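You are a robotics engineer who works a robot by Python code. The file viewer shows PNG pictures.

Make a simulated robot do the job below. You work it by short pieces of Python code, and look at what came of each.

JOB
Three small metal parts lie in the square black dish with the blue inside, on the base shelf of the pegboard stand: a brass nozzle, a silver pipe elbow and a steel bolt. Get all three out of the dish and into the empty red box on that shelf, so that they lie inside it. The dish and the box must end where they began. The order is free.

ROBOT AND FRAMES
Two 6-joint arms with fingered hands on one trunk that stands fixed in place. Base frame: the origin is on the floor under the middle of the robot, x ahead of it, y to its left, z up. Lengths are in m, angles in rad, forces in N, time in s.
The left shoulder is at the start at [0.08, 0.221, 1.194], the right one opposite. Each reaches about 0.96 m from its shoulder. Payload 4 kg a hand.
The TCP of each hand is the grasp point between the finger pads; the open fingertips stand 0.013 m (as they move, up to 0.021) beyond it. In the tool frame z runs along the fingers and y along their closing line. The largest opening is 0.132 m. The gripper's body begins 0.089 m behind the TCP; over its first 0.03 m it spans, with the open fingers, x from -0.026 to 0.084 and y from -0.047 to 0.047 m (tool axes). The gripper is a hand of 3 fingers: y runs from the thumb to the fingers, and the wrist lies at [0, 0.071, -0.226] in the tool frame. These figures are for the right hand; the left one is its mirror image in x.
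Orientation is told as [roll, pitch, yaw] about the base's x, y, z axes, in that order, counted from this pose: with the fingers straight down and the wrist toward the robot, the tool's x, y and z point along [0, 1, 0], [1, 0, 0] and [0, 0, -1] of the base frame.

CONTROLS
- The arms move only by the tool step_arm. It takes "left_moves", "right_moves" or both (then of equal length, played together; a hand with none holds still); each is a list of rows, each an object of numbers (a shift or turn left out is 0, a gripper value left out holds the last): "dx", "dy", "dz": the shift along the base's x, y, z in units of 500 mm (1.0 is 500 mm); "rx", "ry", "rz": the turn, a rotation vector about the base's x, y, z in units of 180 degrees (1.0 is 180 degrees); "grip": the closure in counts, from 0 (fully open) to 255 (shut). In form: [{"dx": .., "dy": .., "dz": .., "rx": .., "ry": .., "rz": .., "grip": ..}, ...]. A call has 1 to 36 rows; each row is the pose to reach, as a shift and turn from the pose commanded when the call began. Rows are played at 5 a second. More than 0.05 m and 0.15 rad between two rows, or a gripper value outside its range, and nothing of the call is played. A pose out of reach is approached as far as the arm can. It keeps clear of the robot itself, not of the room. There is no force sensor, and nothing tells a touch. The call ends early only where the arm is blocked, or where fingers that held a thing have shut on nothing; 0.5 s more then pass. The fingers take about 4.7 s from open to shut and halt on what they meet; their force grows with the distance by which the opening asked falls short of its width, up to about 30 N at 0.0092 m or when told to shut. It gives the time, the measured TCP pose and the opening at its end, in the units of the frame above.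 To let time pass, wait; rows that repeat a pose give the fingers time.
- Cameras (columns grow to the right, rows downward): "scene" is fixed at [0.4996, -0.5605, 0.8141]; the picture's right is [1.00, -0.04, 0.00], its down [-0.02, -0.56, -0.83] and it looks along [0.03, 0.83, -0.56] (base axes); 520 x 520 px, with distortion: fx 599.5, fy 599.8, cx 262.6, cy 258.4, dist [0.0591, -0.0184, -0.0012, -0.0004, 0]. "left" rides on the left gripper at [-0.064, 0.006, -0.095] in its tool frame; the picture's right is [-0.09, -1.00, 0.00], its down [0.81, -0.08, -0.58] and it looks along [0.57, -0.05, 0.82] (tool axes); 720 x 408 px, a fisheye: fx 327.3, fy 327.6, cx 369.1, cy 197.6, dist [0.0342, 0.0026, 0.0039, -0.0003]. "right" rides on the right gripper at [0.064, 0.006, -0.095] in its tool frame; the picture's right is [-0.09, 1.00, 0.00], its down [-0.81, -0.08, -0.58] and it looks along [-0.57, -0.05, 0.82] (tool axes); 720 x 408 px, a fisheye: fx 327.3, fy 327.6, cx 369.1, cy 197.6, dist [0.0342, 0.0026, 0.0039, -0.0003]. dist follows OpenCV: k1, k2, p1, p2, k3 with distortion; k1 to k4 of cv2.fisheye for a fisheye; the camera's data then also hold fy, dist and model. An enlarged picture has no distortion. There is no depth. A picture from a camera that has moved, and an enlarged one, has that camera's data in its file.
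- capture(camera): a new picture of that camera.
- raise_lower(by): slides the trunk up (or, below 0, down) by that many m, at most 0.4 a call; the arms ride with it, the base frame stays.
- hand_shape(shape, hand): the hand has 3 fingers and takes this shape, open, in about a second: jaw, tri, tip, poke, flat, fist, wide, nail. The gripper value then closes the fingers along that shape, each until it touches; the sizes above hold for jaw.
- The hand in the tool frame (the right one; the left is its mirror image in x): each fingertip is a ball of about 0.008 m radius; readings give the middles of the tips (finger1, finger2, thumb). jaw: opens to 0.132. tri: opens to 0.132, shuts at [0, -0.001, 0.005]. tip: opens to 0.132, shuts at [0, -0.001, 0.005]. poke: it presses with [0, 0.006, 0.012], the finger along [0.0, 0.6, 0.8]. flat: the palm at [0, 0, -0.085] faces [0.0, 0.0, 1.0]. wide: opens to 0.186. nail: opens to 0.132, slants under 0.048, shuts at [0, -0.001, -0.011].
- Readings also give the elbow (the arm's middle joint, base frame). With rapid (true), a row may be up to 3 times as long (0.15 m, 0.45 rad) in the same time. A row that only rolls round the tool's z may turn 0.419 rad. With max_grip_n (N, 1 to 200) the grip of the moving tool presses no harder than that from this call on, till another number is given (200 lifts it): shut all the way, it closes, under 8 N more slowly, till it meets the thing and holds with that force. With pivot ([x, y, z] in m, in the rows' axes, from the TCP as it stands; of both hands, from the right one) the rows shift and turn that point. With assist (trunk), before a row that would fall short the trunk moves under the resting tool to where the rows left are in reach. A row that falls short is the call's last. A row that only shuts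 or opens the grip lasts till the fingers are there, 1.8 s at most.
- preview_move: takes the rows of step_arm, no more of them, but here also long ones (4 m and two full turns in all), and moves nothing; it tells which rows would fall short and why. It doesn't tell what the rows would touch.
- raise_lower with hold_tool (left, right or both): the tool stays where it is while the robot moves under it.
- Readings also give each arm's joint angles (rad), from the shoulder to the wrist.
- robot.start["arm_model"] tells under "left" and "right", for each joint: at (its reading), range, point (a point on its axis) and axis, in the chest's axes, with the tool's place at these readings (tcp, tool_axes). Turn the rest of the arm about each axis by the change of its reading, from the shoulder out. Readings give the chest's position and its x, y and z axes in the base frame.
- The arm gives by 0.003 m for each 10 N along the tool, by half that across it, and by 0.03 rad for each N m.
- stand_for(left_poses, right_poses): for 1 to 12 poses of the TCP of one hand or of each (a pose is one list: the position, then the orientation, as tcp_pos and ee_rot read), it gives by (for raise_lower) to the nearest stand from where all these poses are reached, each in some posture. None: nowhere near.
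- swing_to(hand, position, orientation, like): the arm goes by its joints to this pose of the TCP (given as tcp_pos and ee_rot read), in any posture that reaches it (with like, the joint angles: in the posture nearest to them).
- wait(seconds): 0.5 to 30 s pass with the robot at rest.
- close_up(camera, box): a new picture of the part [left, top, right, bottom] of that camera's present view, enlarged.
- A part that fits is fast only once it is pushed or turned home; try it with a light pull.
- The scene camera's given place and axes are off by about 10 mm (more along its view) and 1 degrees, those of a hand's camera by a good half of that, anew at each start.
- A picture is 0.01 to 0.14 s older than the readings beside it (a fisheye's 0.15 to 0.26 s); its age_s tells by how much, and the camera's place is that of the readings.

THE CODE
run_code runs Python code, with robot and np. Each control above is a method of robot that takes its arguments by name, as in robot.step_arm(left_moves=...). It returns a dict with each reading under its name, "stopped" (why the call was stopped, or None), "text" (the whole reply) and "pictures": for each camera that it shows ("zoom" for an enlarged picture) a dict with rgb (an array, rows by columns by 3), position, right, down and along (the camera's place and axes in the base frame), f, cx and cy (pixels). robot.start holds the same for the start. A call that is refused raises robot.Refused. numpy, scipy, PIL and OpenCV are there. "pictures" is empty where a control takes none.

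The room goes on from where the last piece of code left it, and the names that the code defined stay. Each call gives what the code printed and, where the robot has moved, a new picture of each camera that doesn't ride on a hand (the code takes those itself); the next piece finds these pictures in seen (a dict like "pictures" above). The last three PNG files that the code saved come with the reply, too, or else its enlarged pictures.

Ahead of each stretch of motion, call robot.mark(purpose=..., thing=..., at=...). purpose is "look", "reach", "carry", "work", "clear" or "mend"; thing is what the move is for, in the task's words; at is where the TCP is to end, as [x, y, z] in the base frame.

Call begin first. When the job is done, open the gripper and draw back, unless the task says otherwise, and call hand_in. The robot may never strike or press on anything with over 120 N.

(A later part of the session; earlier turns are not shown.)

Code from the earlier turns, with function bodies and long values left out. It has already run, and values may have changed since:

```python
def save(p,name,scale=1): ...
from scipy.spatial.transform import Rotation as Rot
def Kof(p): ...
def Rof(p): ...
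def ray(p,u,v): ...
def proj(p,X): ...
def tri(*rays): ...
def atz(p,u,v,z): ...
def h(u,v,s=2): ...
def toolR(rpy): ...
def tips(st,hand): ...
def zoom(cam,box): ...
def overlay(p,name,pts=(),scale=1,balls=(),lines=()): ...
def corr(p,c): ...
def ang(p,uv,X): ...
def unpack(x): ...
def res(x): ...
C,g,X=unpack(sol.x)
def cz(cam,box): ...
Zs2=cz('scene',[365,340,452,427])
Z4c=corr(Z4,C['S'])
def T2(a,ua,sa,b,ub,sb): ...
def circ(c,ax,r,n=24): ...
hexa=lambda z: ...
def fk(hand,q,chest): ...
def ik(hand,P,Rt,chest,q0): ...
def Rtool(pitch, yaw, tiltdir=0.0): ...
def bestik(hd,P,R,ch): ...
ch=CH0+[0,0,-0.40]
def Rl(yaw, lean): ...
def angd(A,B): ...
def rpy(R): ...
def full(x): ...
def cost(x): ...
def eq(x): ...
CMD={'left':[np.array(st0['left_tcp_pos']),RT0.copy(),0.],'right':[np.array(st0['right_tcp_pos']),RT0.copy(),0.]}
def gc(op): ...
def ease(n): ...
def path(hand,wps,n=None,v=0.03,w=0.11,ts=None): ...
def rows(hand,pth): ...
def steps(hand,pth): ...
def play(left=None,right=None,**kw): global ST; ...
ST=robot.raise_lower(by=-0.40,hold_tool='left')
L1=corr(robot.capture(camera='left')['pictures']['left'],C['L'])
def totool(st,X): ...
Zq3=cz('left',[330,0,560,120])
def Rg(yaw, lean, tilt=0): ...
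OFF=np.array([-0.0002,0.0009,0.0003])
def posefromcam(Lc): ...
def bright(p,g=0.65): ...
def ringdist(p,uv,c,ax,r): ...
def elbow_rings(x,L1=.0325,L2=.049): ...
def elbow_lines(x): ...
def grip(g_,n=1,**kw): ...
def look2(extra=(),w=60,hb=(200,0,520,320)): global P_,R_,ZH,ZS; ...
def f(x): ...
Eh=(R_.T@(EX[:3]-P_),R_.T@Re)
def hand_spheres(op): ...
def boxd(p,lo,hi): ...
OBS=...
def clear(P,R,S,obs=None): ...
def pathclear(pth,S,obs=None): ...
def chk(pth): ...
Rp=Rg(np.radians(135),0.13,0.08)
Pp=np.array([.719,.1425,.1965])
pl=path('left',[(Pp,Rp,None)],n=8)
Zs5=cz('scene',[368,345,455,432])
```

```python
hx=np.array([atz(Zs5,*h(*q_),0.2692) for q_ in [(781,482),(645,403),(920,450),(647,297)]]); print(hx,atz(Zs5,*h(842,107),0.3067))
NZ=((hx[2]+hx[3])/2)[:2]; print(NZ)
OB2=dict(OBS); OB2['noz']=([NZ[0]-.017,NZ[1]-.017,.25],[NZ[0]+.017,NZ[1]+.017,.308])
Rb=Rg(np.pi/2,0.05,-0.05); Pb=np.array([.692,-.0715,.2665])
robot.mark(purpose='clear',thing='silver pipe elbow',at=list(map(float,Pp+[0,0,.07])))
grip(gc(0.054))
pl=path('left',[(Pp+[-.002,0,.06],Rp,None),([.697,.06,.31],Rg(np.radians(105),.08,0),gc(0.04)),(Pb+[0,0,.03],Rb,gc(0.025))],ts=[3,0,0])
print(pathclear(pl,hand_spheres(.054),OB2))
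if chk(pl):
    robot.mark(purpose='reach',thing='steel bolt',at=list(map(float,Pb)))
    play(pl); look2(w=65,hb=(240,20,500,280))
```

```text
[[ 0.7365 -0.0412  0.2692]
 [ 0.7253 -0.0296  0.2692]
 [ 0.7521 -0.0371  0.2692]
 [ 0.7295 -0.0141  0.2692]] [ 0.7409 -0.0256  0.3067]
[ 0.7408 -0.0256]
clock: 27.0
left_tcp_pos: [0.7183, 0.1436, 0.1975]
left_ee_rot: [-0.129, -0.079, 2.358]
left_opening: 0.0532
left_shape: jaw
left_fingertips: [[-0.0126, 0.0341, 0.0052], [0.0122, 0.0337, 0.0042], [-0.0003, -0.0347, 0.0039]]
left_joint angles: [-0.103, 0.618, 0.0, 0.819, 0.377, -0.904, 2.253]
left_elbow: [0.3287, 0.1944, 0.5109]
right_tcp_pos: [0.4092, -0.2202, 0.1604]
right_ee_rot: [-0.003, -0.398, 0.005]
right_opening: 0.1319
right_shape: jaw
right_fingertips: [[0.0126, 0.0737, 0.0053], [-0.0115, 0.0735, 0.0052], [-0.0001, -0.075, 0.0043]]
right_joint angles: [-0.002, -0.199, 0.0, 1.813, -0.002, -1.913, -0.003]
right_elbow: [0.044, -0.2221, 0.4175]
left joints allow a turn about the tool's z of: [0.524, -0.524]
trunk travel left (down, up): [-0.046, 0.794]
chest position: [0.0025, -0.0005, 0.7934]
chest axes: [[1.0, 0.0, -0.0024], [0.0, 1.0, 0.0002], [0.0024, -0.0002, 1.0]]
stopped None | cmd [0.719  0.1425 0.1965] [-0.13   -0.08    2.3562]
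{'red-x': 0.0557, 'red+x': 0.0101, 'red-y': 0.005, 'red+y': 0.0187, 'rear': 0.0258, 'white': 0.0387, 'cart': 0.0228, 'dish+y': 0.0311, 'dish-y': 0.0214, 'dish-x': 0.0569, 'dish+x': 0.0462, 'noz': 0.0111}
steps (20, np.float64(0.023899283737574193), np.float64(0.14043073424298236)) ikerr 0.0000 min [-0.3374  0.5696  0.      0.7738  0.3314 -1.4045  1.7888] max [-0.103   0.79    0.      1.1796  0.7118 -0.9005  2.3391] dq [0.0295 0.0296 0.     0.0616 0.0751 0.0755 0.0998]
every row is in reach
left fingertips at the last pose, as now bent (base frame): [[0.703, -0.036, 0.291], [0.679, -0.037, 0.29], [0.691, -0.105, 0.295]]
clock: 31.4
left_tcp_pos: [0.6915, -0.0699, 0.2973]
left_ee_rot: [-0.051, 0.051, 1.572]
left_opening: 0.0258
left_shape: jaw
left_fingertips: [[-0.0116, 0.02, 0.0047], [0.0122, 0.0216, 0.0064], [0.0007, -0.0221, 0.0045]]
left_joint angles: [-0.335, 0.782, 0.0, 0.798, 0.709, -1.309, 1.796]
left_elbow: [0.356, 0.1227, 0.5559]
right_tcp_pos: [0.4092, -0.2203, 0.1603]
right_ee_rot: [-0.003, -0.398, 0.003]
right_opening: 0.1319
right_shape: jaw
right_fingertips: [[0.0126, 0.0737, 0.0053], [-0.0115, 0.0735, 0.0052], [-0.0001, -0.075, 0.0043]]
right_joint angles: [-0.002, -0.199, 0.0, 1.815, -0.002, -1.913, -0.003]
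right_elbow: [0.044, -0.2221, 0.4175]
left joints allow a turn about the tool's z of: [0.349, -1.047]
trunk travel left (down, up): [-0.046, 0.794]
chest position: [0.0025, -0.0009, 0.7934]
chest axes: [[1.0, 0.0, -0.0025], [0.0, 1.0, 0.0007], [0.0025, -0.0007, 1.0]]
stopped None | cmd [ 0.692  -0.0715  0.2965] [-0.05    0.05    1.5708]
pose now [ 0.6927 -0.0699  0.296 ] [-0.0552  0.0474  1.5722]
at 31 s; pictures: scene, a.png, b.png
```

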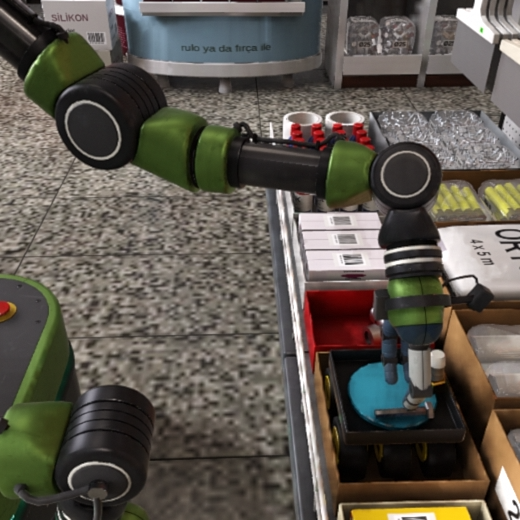

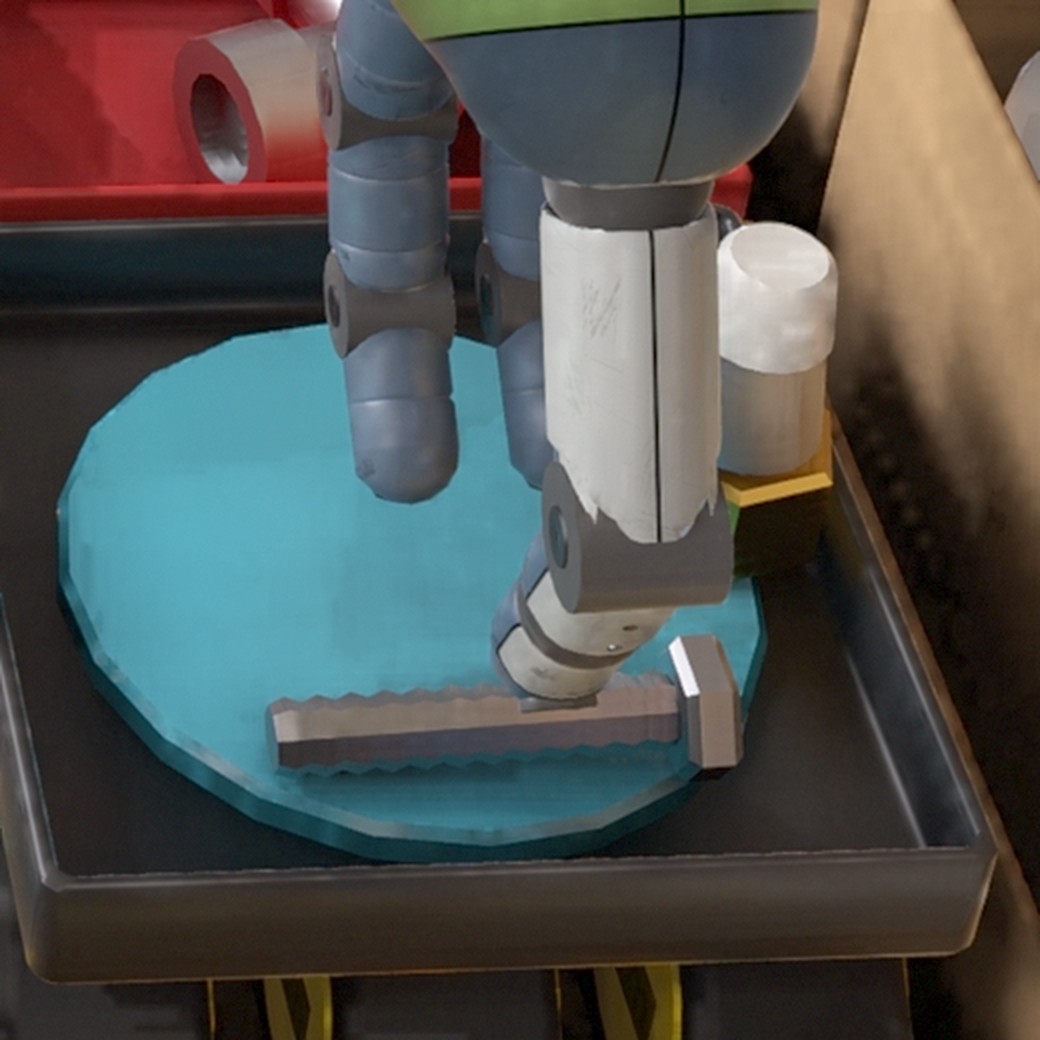

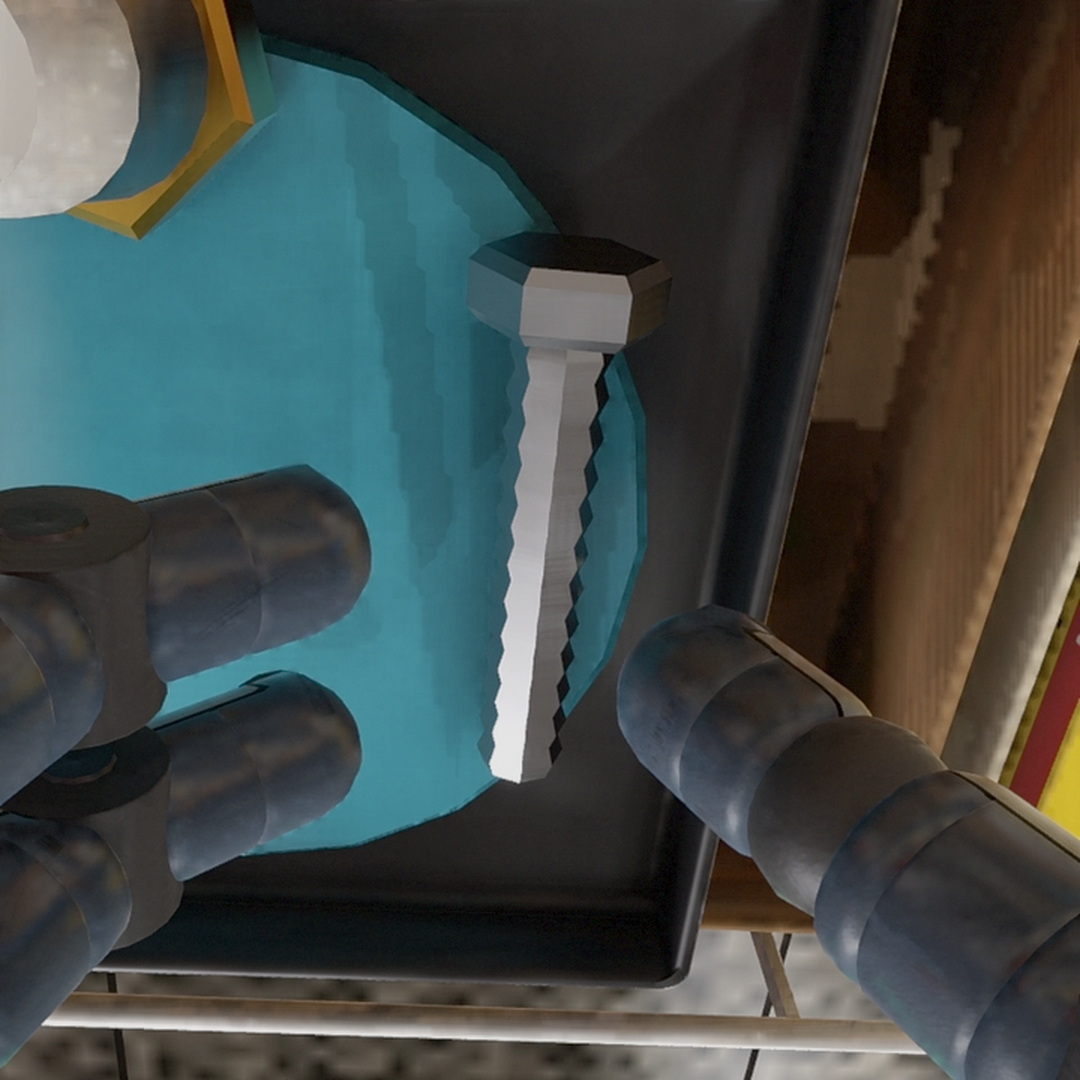

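```python
T=tips(ST,'left'); print(T)
print('thumb',T2(ZS,(553,645),2,ZH,(694,680),1.5),'f2',T2(ZS,(407,450),2,ZH,(296,738),1.5))
print('nail',[ (lambda o,d:o+d*(y-o[1])/d[1])(*ray(ZS,*h(557,710))) for y in(-.094,-.096,-.098)])
def atx(p,u,v,x):
    o,d=ray(p,u,v); return o+d*(x-o[0])/d[0]
print('thumb edge',atx(ZH,*h(618,690,1.5),.6915),'dip',atx(ZH,*h(840,805,1.5),.6915),'f1dip',atx(ZH,*h(40,520,1.5),.712),'f1tip',atx(ZH,*h(292,545,1.5),.7035))
for q_,z in [((568,305),.261),((558,380),.2605),((522,760),.2577),((576,310),.2703),((590,540),.259),((497,540),.259),((815,330),.261),((835,330),.261),((742,590),.261)]: print(q_,atz(ZH,*h(*q_,1.5),z))
print('head',T2(ZS,(714,635),2,ZH,(523,284),1.5),T2(ZS,(732,693),2,ZH,(632,291),1.5))
print('noz',T2(Zs5,(781,482),2,ZH,(255,122),1.5),T2(Zs5,(645,403),2,ZH,(140,239),1.5),T2(Zs5,(759,597),2,ZH,(276,111),1.5))
overlay(bright(ZH),'a.png',balls=[(t,0.008) for t in T],lines=[circ([.6865,-.0345,.2515],[0,0,1],.054)],scale=1.5)
```

```text
[[ 0.7033 -0.0501  0.2922]
 [ 0.6796 -0.0487  0.2892]
 [ 0.6911 -0.0922  0.2939]]
thumb (array([ 0.6929, -0.0896,  0.2925]), np.float64(0.0004)) f2 (array([ 0.6813, -0.0495,  0.2902]), np.float64(0.0012))
nail [array([ 0.6932, -0.094 ,  0.2843]), array([ 0.6924, -0.096 ,  0.2865]), array([ 0.6916, -0.098 ,  0.2888])]
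thumb edge [ 0.6915 -0.0824  0.2923] dip [ 0.6915 -0.1002  0.3108] f1dip [ 0.712  -0.0339  0.3091] f1tip [ 0.7035 -0.0501  0.2901]
(568, 305) [ 0.7214 -0.0763  0.261 ]
(558, 380) [ 0.7132 -0.0761  0.2605]
(522, 760) [ 0.6606 -0.0771  0.2577]
(576, 310) [ 0.7228 -0.0762  0.2703]
(590, 540) [ 0.6939 -0.0823  0.259 ]
(497, 540) [ 0.693  -0.0709  0.259 ]
(815, 330) [ 0.7213 -0.1039  0.261 ]
(835, 330) [ 0.7215 -0.1062  0.261 ]
(742, 590) [ 0.6897 -0.1019  0.261 ]
head (array([ 0.7247, -0.0702,  0.2724]), np.float64(0.0006)) (array([ 0.7248, -0.081 ,  0.2718]), np.float64(0.0008))
noz (array([ 0.736 , -0.0443,  0.2718]), np.float64(0.0009)) (array([ 0.725 , -0.033 ,  0.2718]), np.float64(0.0011)) (array([ 0.7362, -0.0442,  0.2552]), np.float64(0.0005))
at 31 s; pictures: a.png
```

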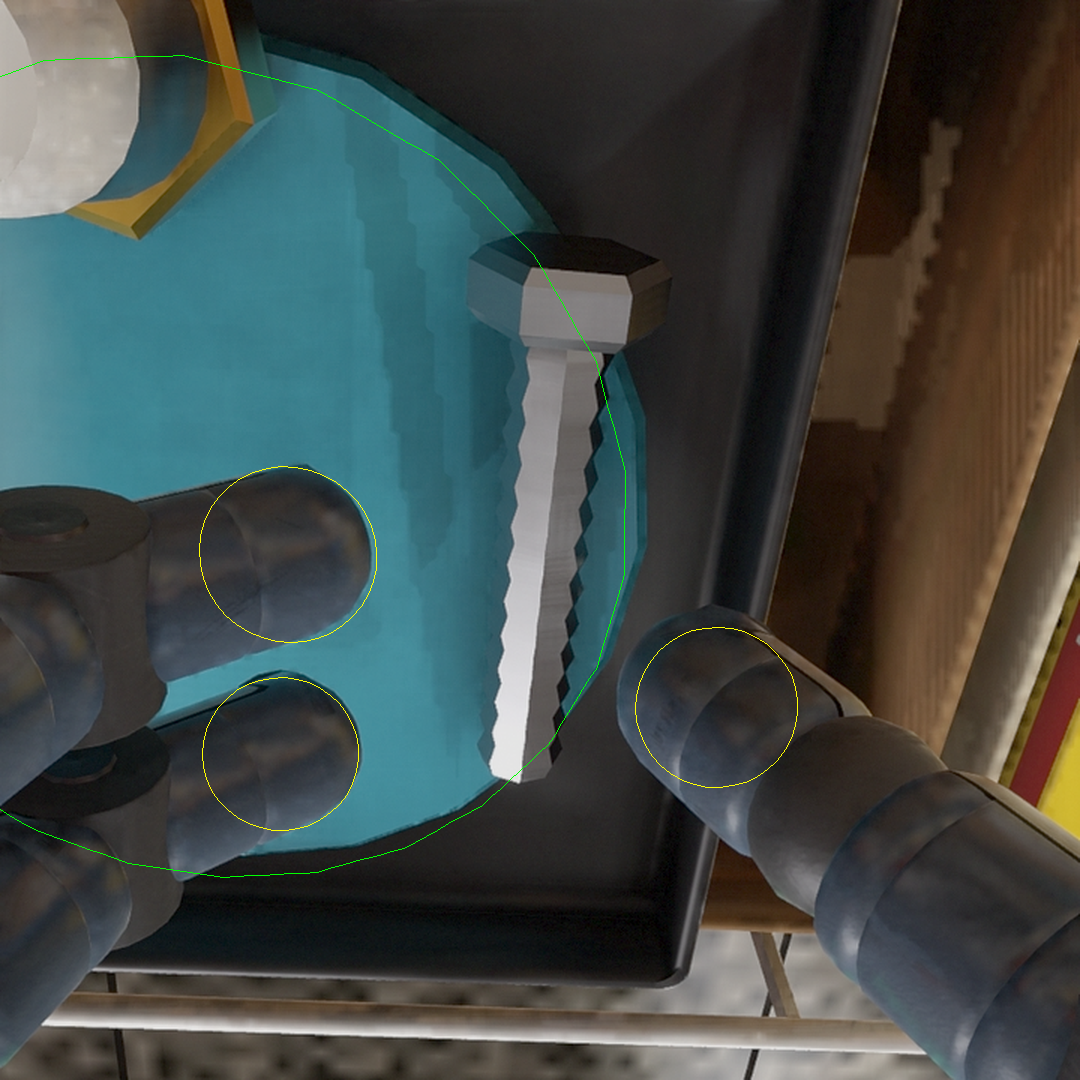

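```python
Rb=Rg(np.pi/2,0.04,-0.01); Pb=np.array([.6925,-.0722,.2685])
pl=path('left',[(Pb,Rb,None)],n=6)
if chk(pl):
    robot.mark(purpose='reach',thing='steel bolt',at=list(map(float,Pb)))
    play(pl); look2(w=65,hb=(240,20,500,280)); print(tips(ST,'left'))
```

```text
steps (6, np.float64(0.0070033027922545305), np.float64(0.010307723640215363)) ikerr 0.0000 min [-0.3502  0.782   0.      0.5882  0.6964 -1.309   1.7305] max [-0.335   0.8495  0.      0.798   0.7104 -1.2139  1.796 ] dq [0.0033 0.0157 0.     0.0481 0.0044 0.0228 0.015 ]
every row is in reach
left fingertips at the last pose, as now bent (base frame): [[0.704, -0.051, 0.264], [0.68, -0.05, 0.262], [0.692, -0.093, 0.265]]
clock: 33.0
left_tcp_pos: [0.6922, -0.0701, 0.268]
left_ee_rot: [-0.04, 0.011, 1.571]
left_opening: 0.0257
left_shape: jaw
left_fingertips: [[-0.0116, 0.02, 0.0047], [0.0122, 0.0216, 0.0064], [0.0007, -0.0221, 0.0045]]
left_joint angles: [-0.347, 0.843, 0.0, 0.609, 0.695, -1.223, 1.738]
left_elbow: [0.3664, 0.1195, 0.5753]
right_tcp_pos: [0.4092, -0.2203, 0.1603]
right_ee_rot: [-0.003, -0.398, 0.003]
right_opening: 0.1319
right_shape: jaw
right_fingertips: [[0.0126, 0.0737, 0.0053], [-0.0115, 0.0735, 0.0052], [-0.0001, -0.075, 0.0043]]
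right_joint angles: [-0.002, -0.199, 0.0, 1.815, -0.002, -1.913, -0.003]
right_elbow: [0.044, -0.2221, 0.4175]
left joints allow a turn about the tool's z of: [0.175, -0.873]
trunk travel left (down, up): [-0.046, 0.794]
chest position: [0.0026, -0.0009, 0.7934]
chest axes: [[1.0, 0.0, -0.0025], [0.0, 1.0, 0.0007], [0.0025, -0.0007, 1.0]]
stopped None | cmd [ 0.6925 -0.0722  0.2685] [-0.04    0.01    1.5708]
pose now [ 0.6929 -0.0701  0.2681] [-0.0379  0.0091  1.5693]
[[ 0.704  -0.0501  0.2635]
 [ 0.6803 -0.0486  0.2609]
 [ 0.6917 -0.0922  0.2637]]
at 33 s; pictures: scene, a.png, b.png
```

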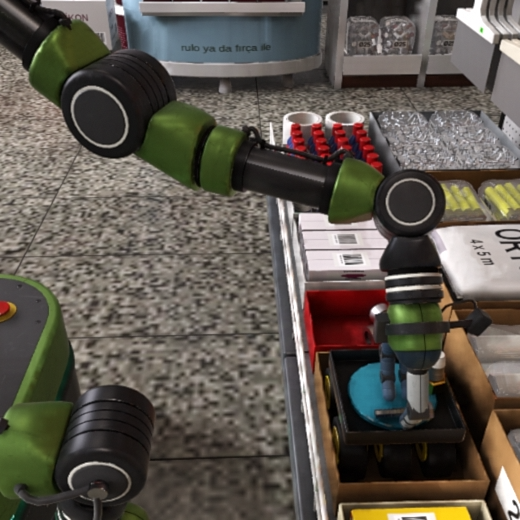

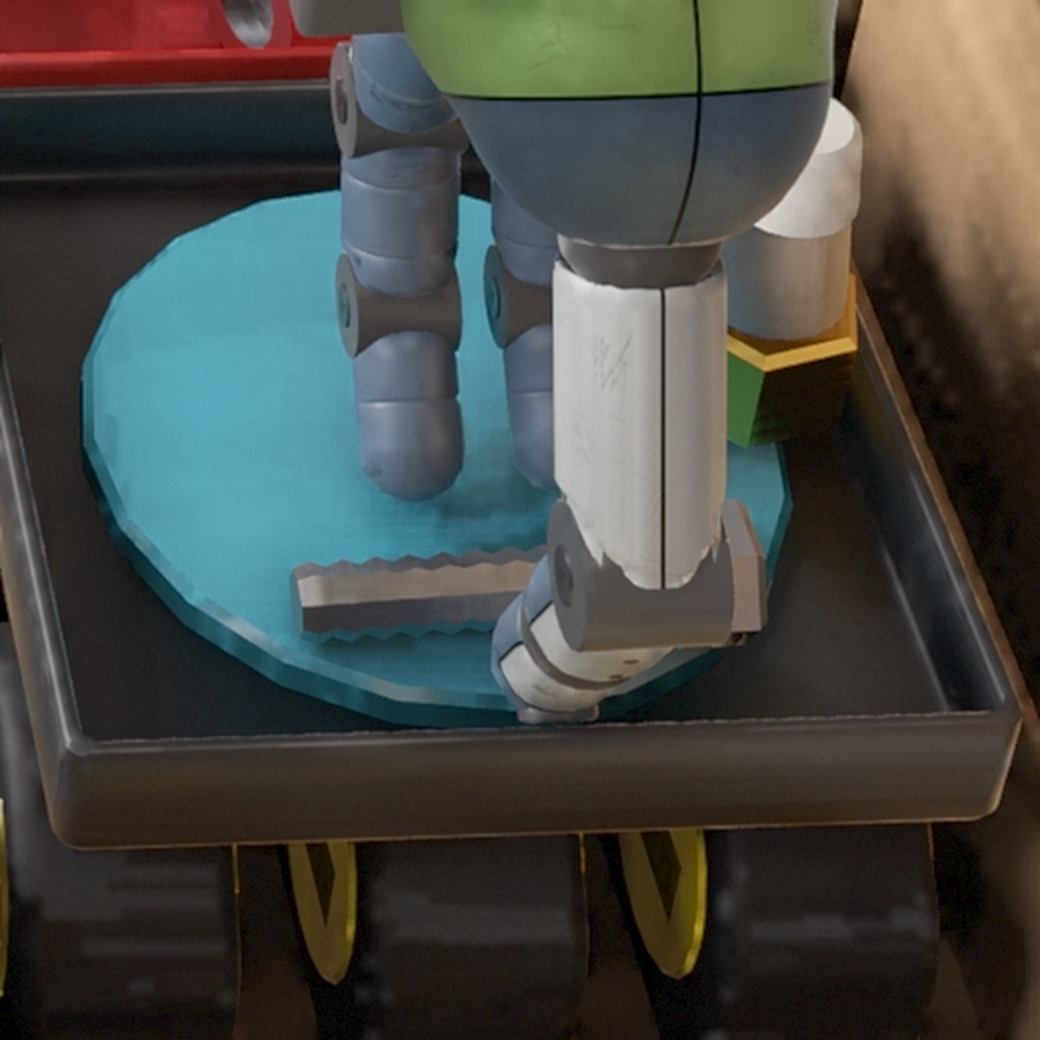

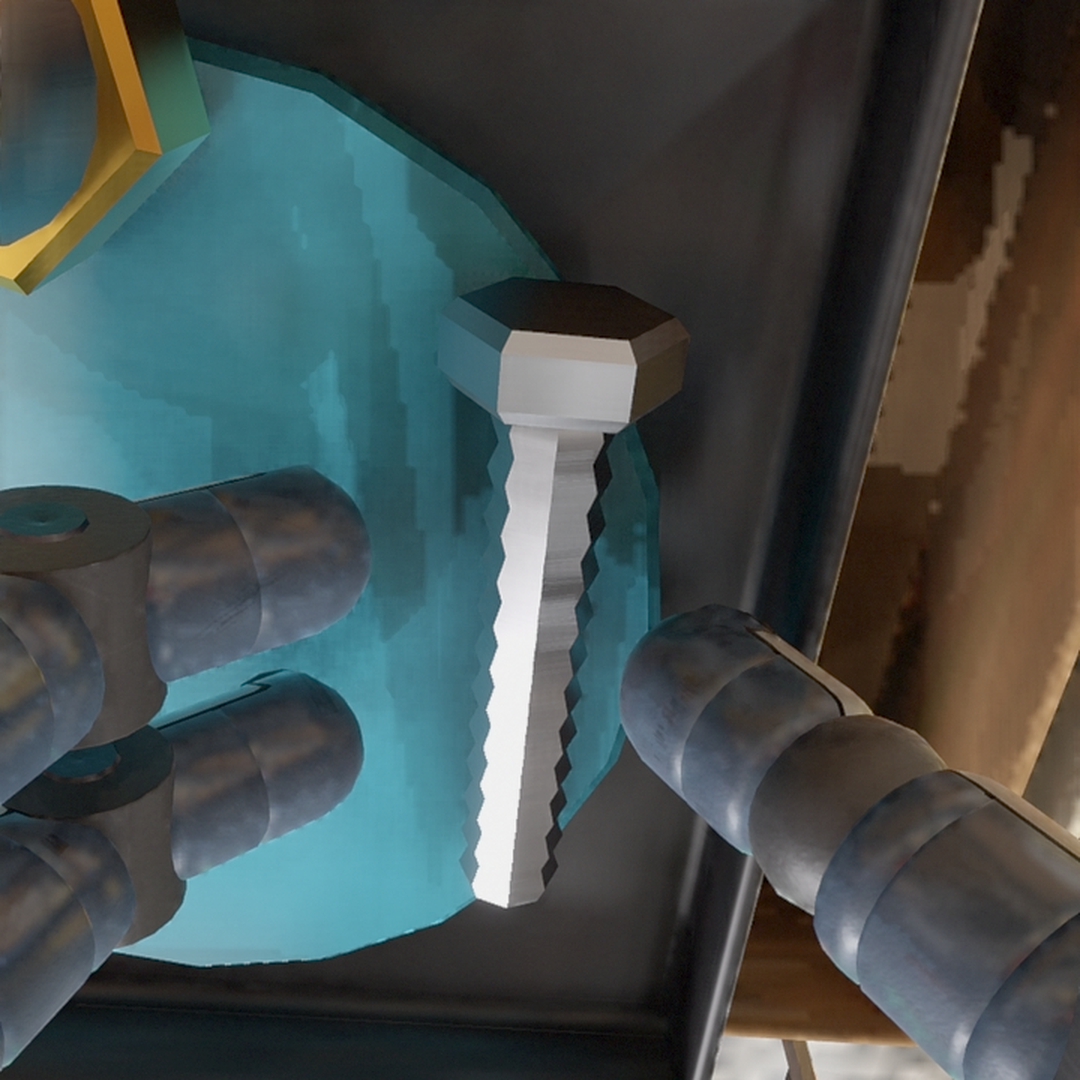

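```python
print('head',T2(Zs5,(742,673),2,ZH,(500,355),1.5),T2(Zs5,(772,757),2,ZH,(636,364),1.5),T2(Zs5,(695,674),2,ZH,(498,414),1.5))
print('thumb',T2(ZS,(555,660),2,ZH,(696,680),1.5),'f2',T2(ZS,(413,448),2,ZH,(297,738),1.5))
print('noz',T2(Zs5,(781,482),2,ZH,(162,152),1.5),T2(Zs5,(645,403),2,ZH,(25,295),1.5),T2(Zs5,(759,597),2,ZH,(209,133),1.5))
```

```text
head (array([ 0.7249, -0.068 ,  0.2705]), np.float64(0.0001)) (array([ 0.725 , -0.0789,  0.2702]), np.float64(0.0)) (array([ 0.7201, -0.0682,  0.2706]), np.float64(0.0))
thumb (array([ 0.6929, -0.0905,  0.2626]), np.float64(0.0003)) f2 (array([ 0.6815, -0.0497,  0.2626]), np.float64(0.0007))
noz (array([ 0.7364, -0.0421,  0.2698]), np.float64(0.0004)) (array([ 0.7253, -0.0307,  0.2698]), np.float64(0.0005)) (array([ 0.7365, -0.0421,  0.2534]), np.float64(0.0001))
at 33 s; pictures: none, as the robot has not moved
```

```python
Pb=Pb+[0,0,-.001]
robot.mark(purpose='reach',thing='steel bolt',at=list(map(float,Pb)))
play([(Pb,Rb,gc(0.021)),(Pb,Rb,255.)],max_grip_n=8)
```

```text
clock: 34.7
left_tcp_pos: [0.6919, -0.0708, 0.2673]
left_ee_rot: [-0.04, 0.011, 1.571]
left_opening: 0.0133
left_shape: jaw
left_fingertips: [[-0.0118, 0.0144, 0.0052], [0.0117, 0.013, 0.0046], [0.0, -0.0131, 0.0034]]
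left_joint angles: [-0.349, 0.841, 0.0, 0.607, 0.695, -1.22, 1.735]
left_elbow: [0.3664, 0.1195, 0.5753]
right_tcp_pos: [0.4092, -0.2203, 0.1604]
right_ee_rot: [-0.003, -0.398, 0.003]
right_opening: 0.1319
right_shape: jaw
right_fingertips: [[0.0126, 0.0737, 0.0053], [-0.0115, 0.0735, 0.0052], [-0.0001, -0.075, 0.0043]]
right_joint angles: [-0.002, -0.199, 0.0, 1.815, -0.002, -1.913, -0.003]
right_elbow: [0.044, -0.2221, 0.4175]
left joints allow a turn about the tool's z of: [0.175, -0.873]
trunk travel left (down, up): [-0.046, 0.794]
chest position: [0.0026, -0.0009, 0.7934]
chest axes: [[1.0, 0.0, -0.0025], [0.0, 1.0, 0.0007], [0.0025, -0.0007, 1.0]]
stopped None | cmd [ 0.6925 -0.0722  0.2675] [-0.04    0.01    1.5708]
at 35 s; pictures: scene
```

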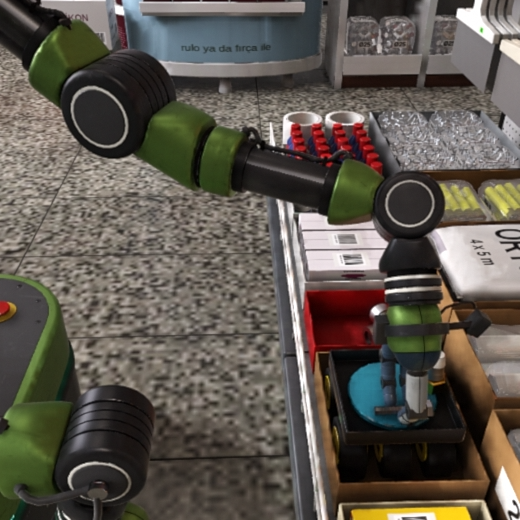

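```python
look2(w=65,hb=(240,20,500,280))
```

```text
pose now [ 0.6923 -0.0716  0.2668] [-0.0407  0.0124  1.5718]
at 35 s; pictures: a.png, b.png
```

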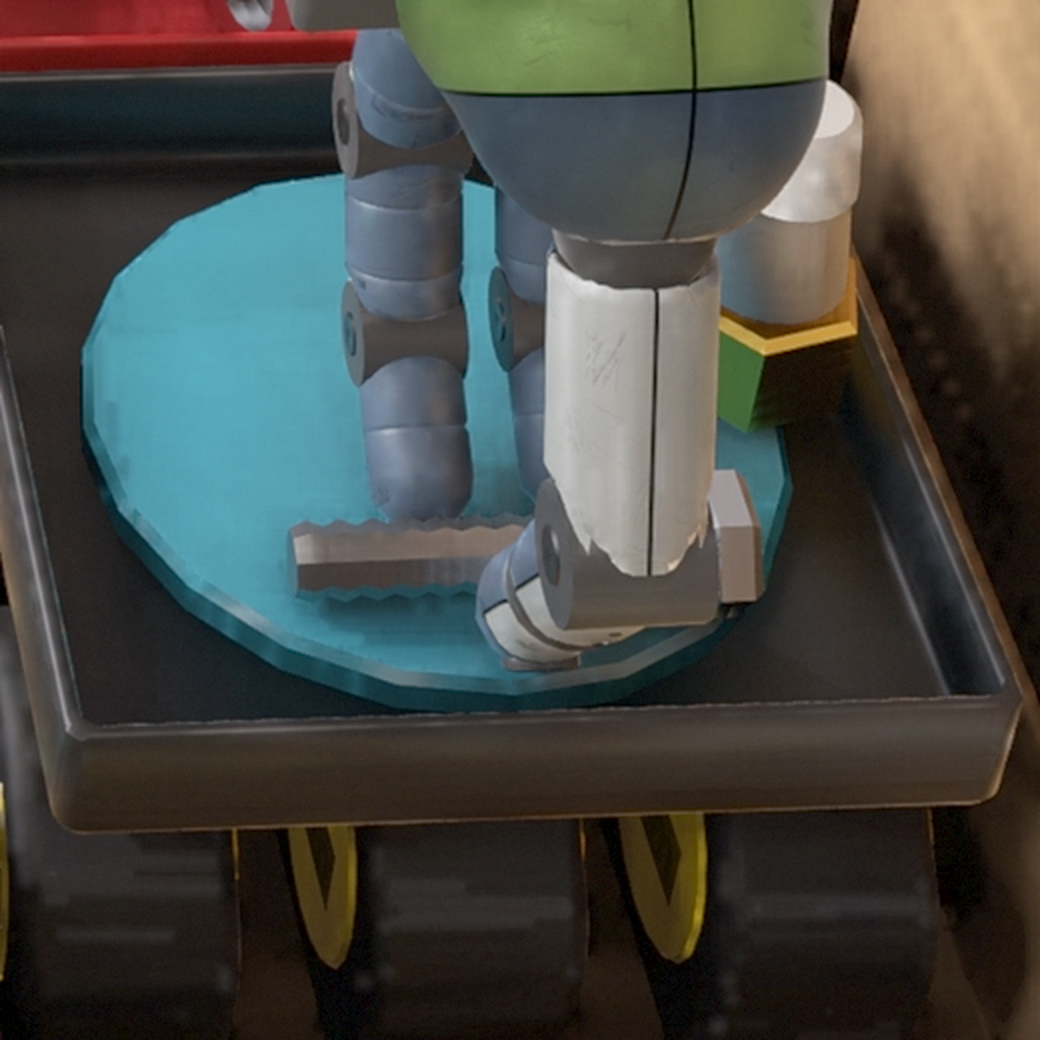

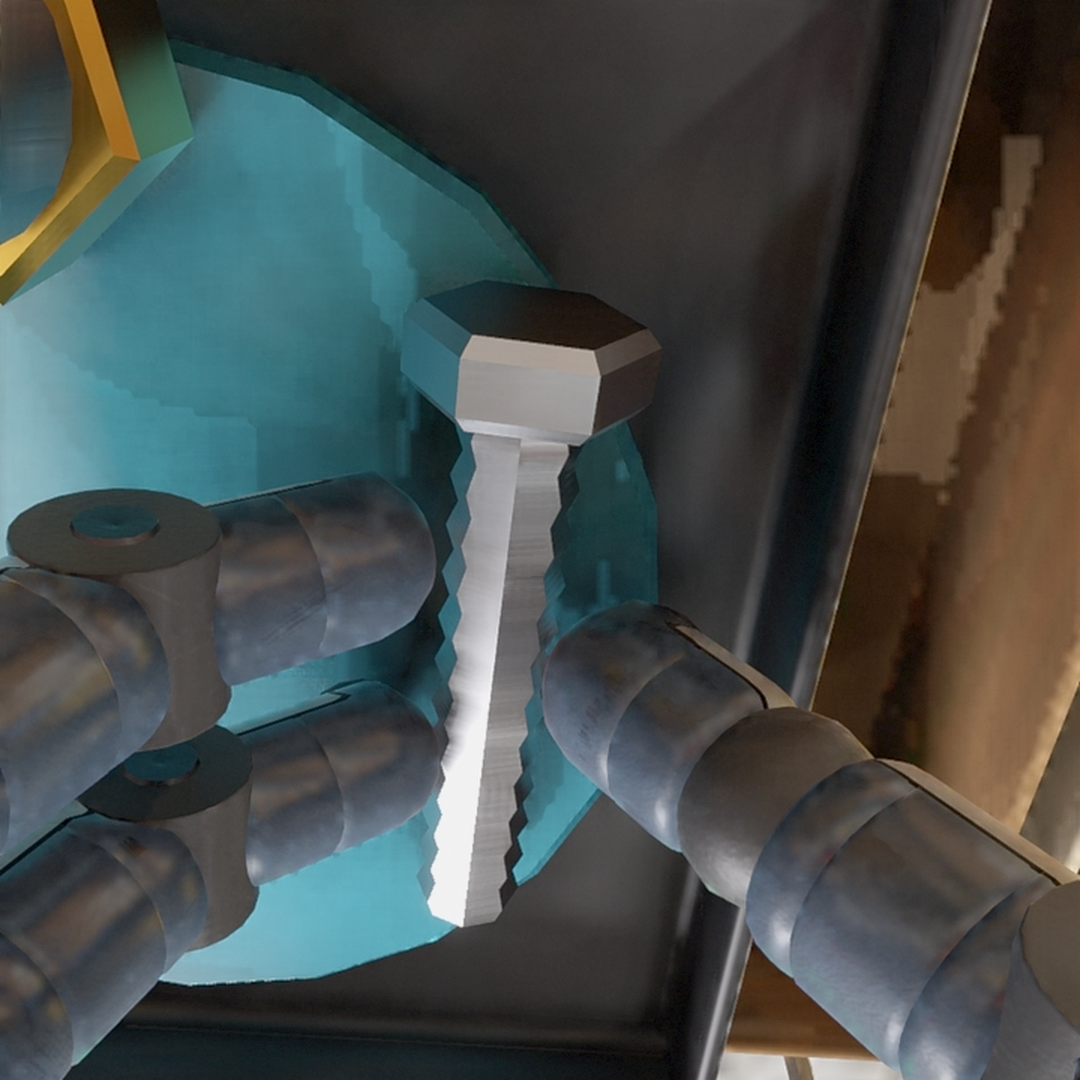

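```python
Pe=np.array([0.7188,0.1445,0.1965]); Ec=Pe+Rp@Eh[0]; ER=Rp@Eh[1]; Ec[2]=0.1915
ELB=[(Ec+ER@np.array(c),r) for c,r in [([0,0,0],.021),([.016,0,0],.018),([.031,0,0],.018),([0,.016,0],.018),([0,.031,0],.018)]]
for k in('Ao','Bo'):
    c,a=elbow_rings(np.r_[Ec,Rot.from_matrix(ER).as_rotvec()])[k]; ELB+=[(p-a*.003,.003) for p in circ(c,a,.015,12)]
def sclear(P,R,S,W): return round(float(min(np.linalg.norm(P+R@c-w)-r-rw for c,r in S for w,rw in W)),4)
def low(P,R,S): return round(float(min((P+R@c)[2]-r for c,r in S)-0.175),4)
BS=[(np.array([x,0,.007]),.0065) for x in np.linspace(-.025,.028,8)]+[(np.array([-.030,.007*np.cos(a),.007+.007*np.sin(a)]),.004) for a in np.linspace(0,6.28,9)]
def rep(P,R,op,S,W):
    H=hand_spheres(op); c=clear(P,R,H); c2=clear(P,R,S)
    q,e=ik('left',P,R,ch,ST['left_joint angles'])
    print(P,'hand',{k:float(v) for k,v in c.items() if v<.012},'part',{k:float(v) for k,v in c2.items() if v<.012},'vs parts',sclear(P,R,H,W),sclear(P,R,S,W),'floor',low(P,R,H),low(P,R,S),'e %.2f %.3f'%(q[3],e))
for tilt,y in ((-0.15,.133),(-0.2,.131),(-0.25,.129),(-0.3,.127)):
    rep(np.array([.651,y,.1945]),Rg(np.pi/2,.04,tilt),.021,BS,ELB)
BW=[(np.array([x,.128,.1825]),.0065) for x in np.linspace(.623,.676,8)]+[(np.array([.681,.128,.1845]),.0107)]
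def noz_spheres(lean,hz=0.036):
    R=Rg(np.pi/2,lean); up=R.T@[0,0,1.]; ex=R.T@[1.,0,0]; ey=R.T@[0,1.,0]; m=np.array([0,0,.0045])
    S=[(m+up*(z-hz),r) for z,r in((.022,.0125),(.03,.012),(.038,.011),(.046,.0095))]
    S+=[(m+up*(z-hz)+.013*(np.cos(a)*ex+np.sin(a)*ey),.003) for z in(.003,.009,.015) for a in np.linspace(0,2*np.pi,13)[:-1]]
    return S
NS=noz_spheres(1.25)
for lean,tilt,y in((0,0,.155),(0,0.1,.16),(0,0.2,.164),(-0.08,0.15,.162)):
    rep(np.array([.657,y,.206]),Rg(np.pi/2,lean,tilt),.034,NS,ELB+BW)
```

```text
[0.651  0.133  0.1945] hand {'red-y': 0.0034} part {'red-x': 0.0083} vs parts 0.0167 0.0052 floor 0.0028 0.0029 e 0.87 0.000
[0.651  0.131  0.1945] hand {'red-y': 0.0033} part {'red-x': 0.0083} vs parts 0.0166 0.0066 floor 0.002 0.003 e 0.85 0.000
[0.651  0.129  0.1945] hand {'red-y': 0.0035} part {'red-x': 0.0083} vs parts 0.0165 0.0072 floor 0.0011 0.0031 e 0.81 0.000
[0.651  0.127  0.1945] hand {'red-y': 0.0031} part {'red-x': 0.0083} vs parts 0.0166 0.0076 floor 0.0003 0.0033 e 0.77 0.000
[0.657 0.155 0.206] hand {'red+y': 0.0059} part {'red-x': 0.0101} vs parts 0.002 0.0067 floor 0.0155 0.0008 e 0.89 0.000
[0.657 0.16  0.206] hand {'red+y': 0.0039} part {'red-x': 0.0101} vs parts 0.0011 0.0125 floor 0.013 0.0009 e 0.91 0.000
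[0.657 0.164 0.206] hand {'red+y': 0.0024} part {'red-x': 0.0101} vs parts 0.0019 0.0176 floor 0.0106 0.0013 e 0.92 0.000
[0.657 0.162 0.206] hand {'red+y': 0.0032} part {'red-x': 0.01} vs parts 0.0012 0.0154 floor 0.0118 0.0033 e 0.78 0.000
at 35 s; pictures: none, as the robot has not moved
```

```python
Rq=Rg(np.pi/2,.04,-0.2); Pq=np.array([.6513,.130,.1935])
pl=path('left',[(Pb+[-.001,.002,.028],Rb,None),([.668,.05,.302],Rg(np.pi/2,.04,-0.12),None),(Pq+[0,0,.055],Rq,None)],ts=[3,0,0])
print(pathclear(pl[3:],hand_spheres(.014)+BS,OB2))
if chk(pl):
    robot.mark(purpose='carry',thing='steel bolt',at=list(map(float,Pq)))
    play(pl); look2(w=85,hb=(200,0,540,340))
```

```text
{'red-x': 0.0152, 'red+x': 0.09, 'red-y': 0.0257, 'red+y': 0.0492, 'rear': 0.0712, 'white': 0.0479, 'cart': 0.0362, 'dish+y': 0.0237, 'dish-y': 0.0112, 'dish-x': 0.0328, 'dish+x': 0.0266, 'noz': 0.0047}
steps (17, np.float64(0.036384941832288714), np.float64(0.03272319661836032)) ikerr 0.0000 min [-0.3502  0.5175  0.      0.589   0.6736 -1.5903  1.5321] max [ 0.0419  0.8493  0.      1.1597  0.8992 -1.2143  1.8096] dq [0.0668 0.0673 0.     0.1176 0.042  0.0714 0.047 ]
every row is in reach
left fingertips at the last pose, as now bent (base frame): [[0.663, 0.144, 0.242], [0.639, 0.143, 0.241], [0.651, 0.117, 0.249]]
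clock: 38.1
left_tcp_pos: [0.6538, 0.1142, 0.2669]
left_ee_rot: [-0.04, 0.186, 1.572]
left_opening: 0.0
left_shape: jaw
left_fingertips: [[-0.0118, 0.0042, 0.004], [0.0128, 0.0042, 0.0047], [-0.0001, -0.0039, 0.0038]]
left_joint angles: [0.009, 0.518, 0.0, 1.133, 0.883, -1.593, 1.602]
left_elbow: [0.2988, 0.2193, 0.4878]
right_tcp_pos: [0.4093, -0.2202, 0.1605]
right_ee_rot: [-0.003, -0.398, 0.005]
right_opening: 0.1319
right_shape: jaw
right_fingertips: [[0.0126, 0.0737, 0.0053], [-0.0115, 0.0735, 0.0052], [-0.0001, -0.075, 0.0043]]
right_joint angles: [-0.002, -0.199, 0.0, 1.813, -0.002, -1.913, -0.003]
right_elbow: [0.044, -0.2221, 0.4175]
left joints allow a turn about the tool's z of: [0.873, -1.222]
trunk travel left (down, up): [-0.047, 0.793]
chest position: [0.0024, -0.0005, 0.7934]
chest axes: [[1.0, 0.0, -0.0022], [0.0, 1.0, 0.0001], [0.0022, -0.0001, 1.0]]
stopped in row 15 (left hand): the held thing left the tool; the commanded pose is now the measured one
stopped stopped in row 15 (left hand): the held thing left the tool; the commanded pose is now the measured one | cmd [0.6513 0.13   0.2485] [-0.04    0.2     1.5708]
pose now [0.655  0.1155 0.2672] [-0.0435  0.1822  1.5719]
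at 38 s; pictures: scene, a.png, b.png
```

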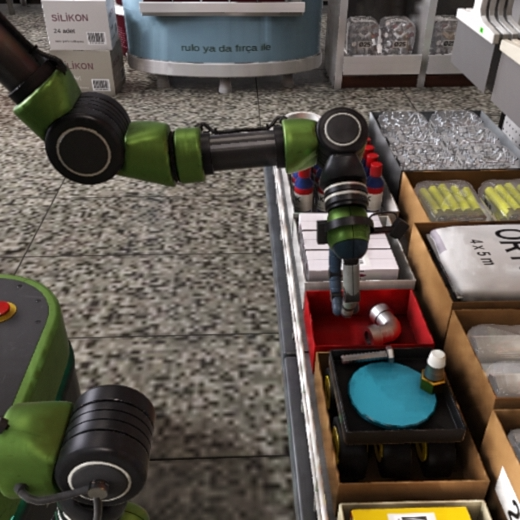

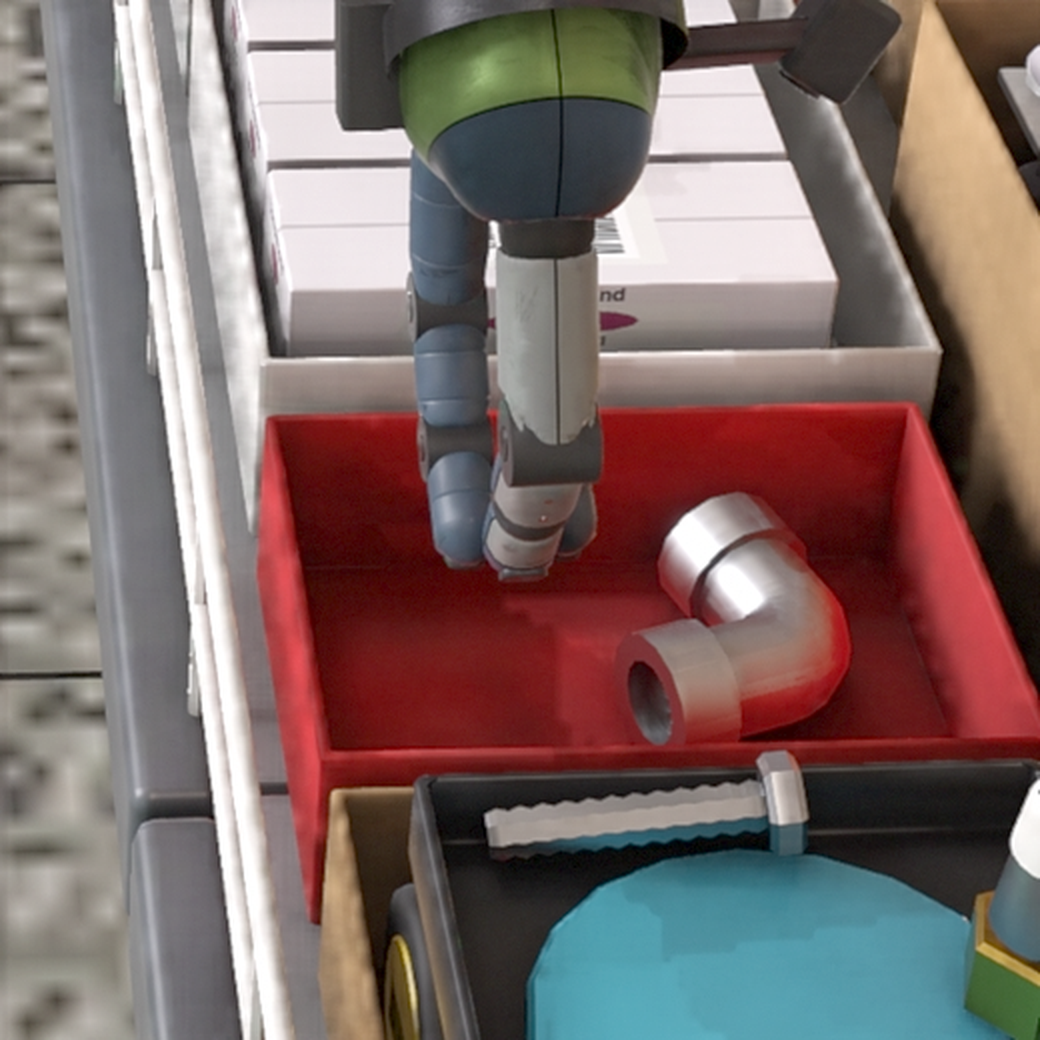

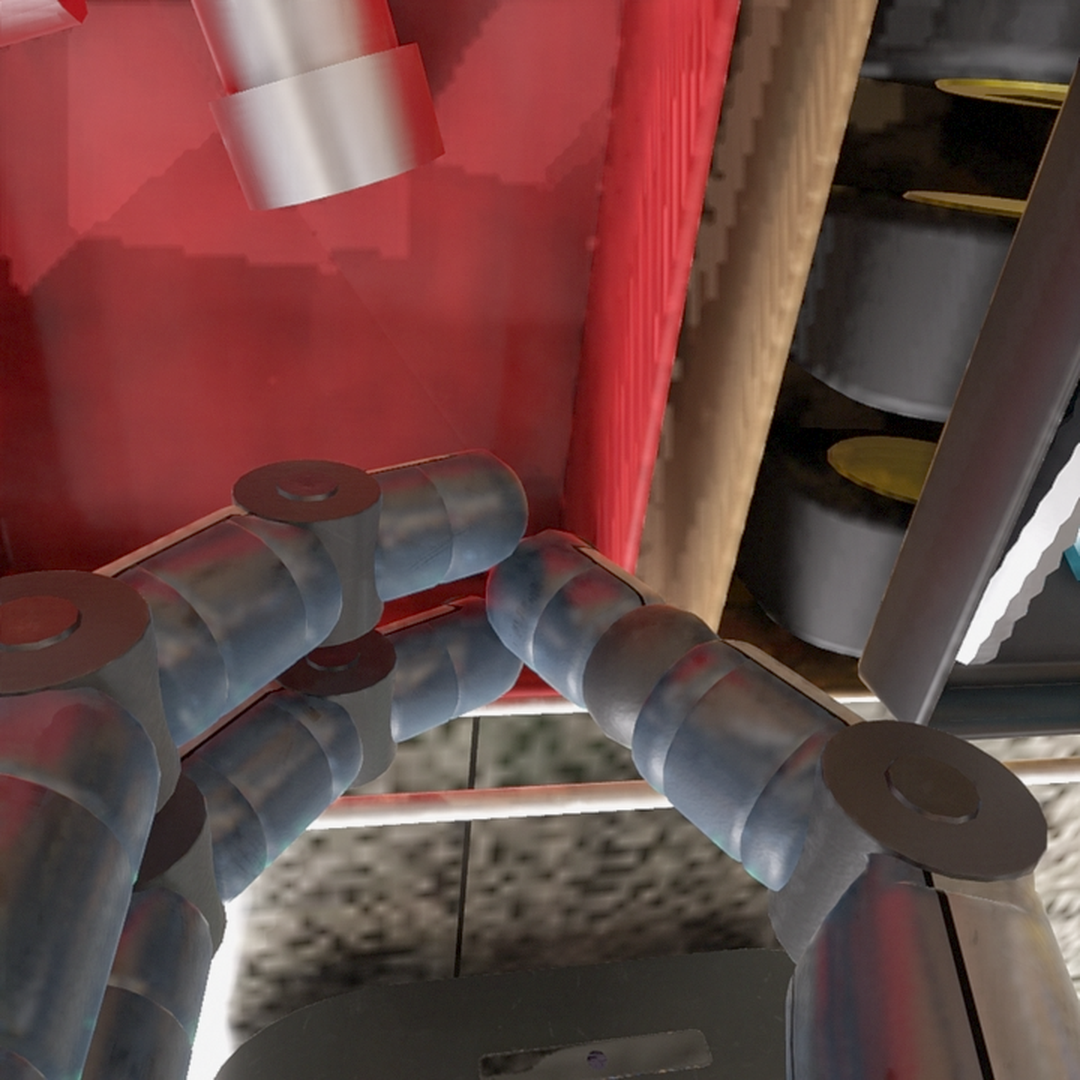

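```python
CMD['left']=[np.array(ST['left_tcp_pos'])-OFF,toolR(ST['left_ee_rot']),255.]
Zs6=cz('scene',[322,312,409,399]); overlay(bright(Zs6,0.7),'a.png',scale=2)
u=proj(corr(robot.capture(camera='left')['pictures']['left'],C['L']),[.668,.02,.26]); print(u)
Zh6=cz('left',[u[0]-100,max(0,u[1]-100),min(720,u[0]+100),u[1]+100]); overlay(bright(Zh6,0.7),'b.png',scale=1.5)
```

```text
[566.3937 148.7109]
at 38 s; pictures: a.png, b.png
```

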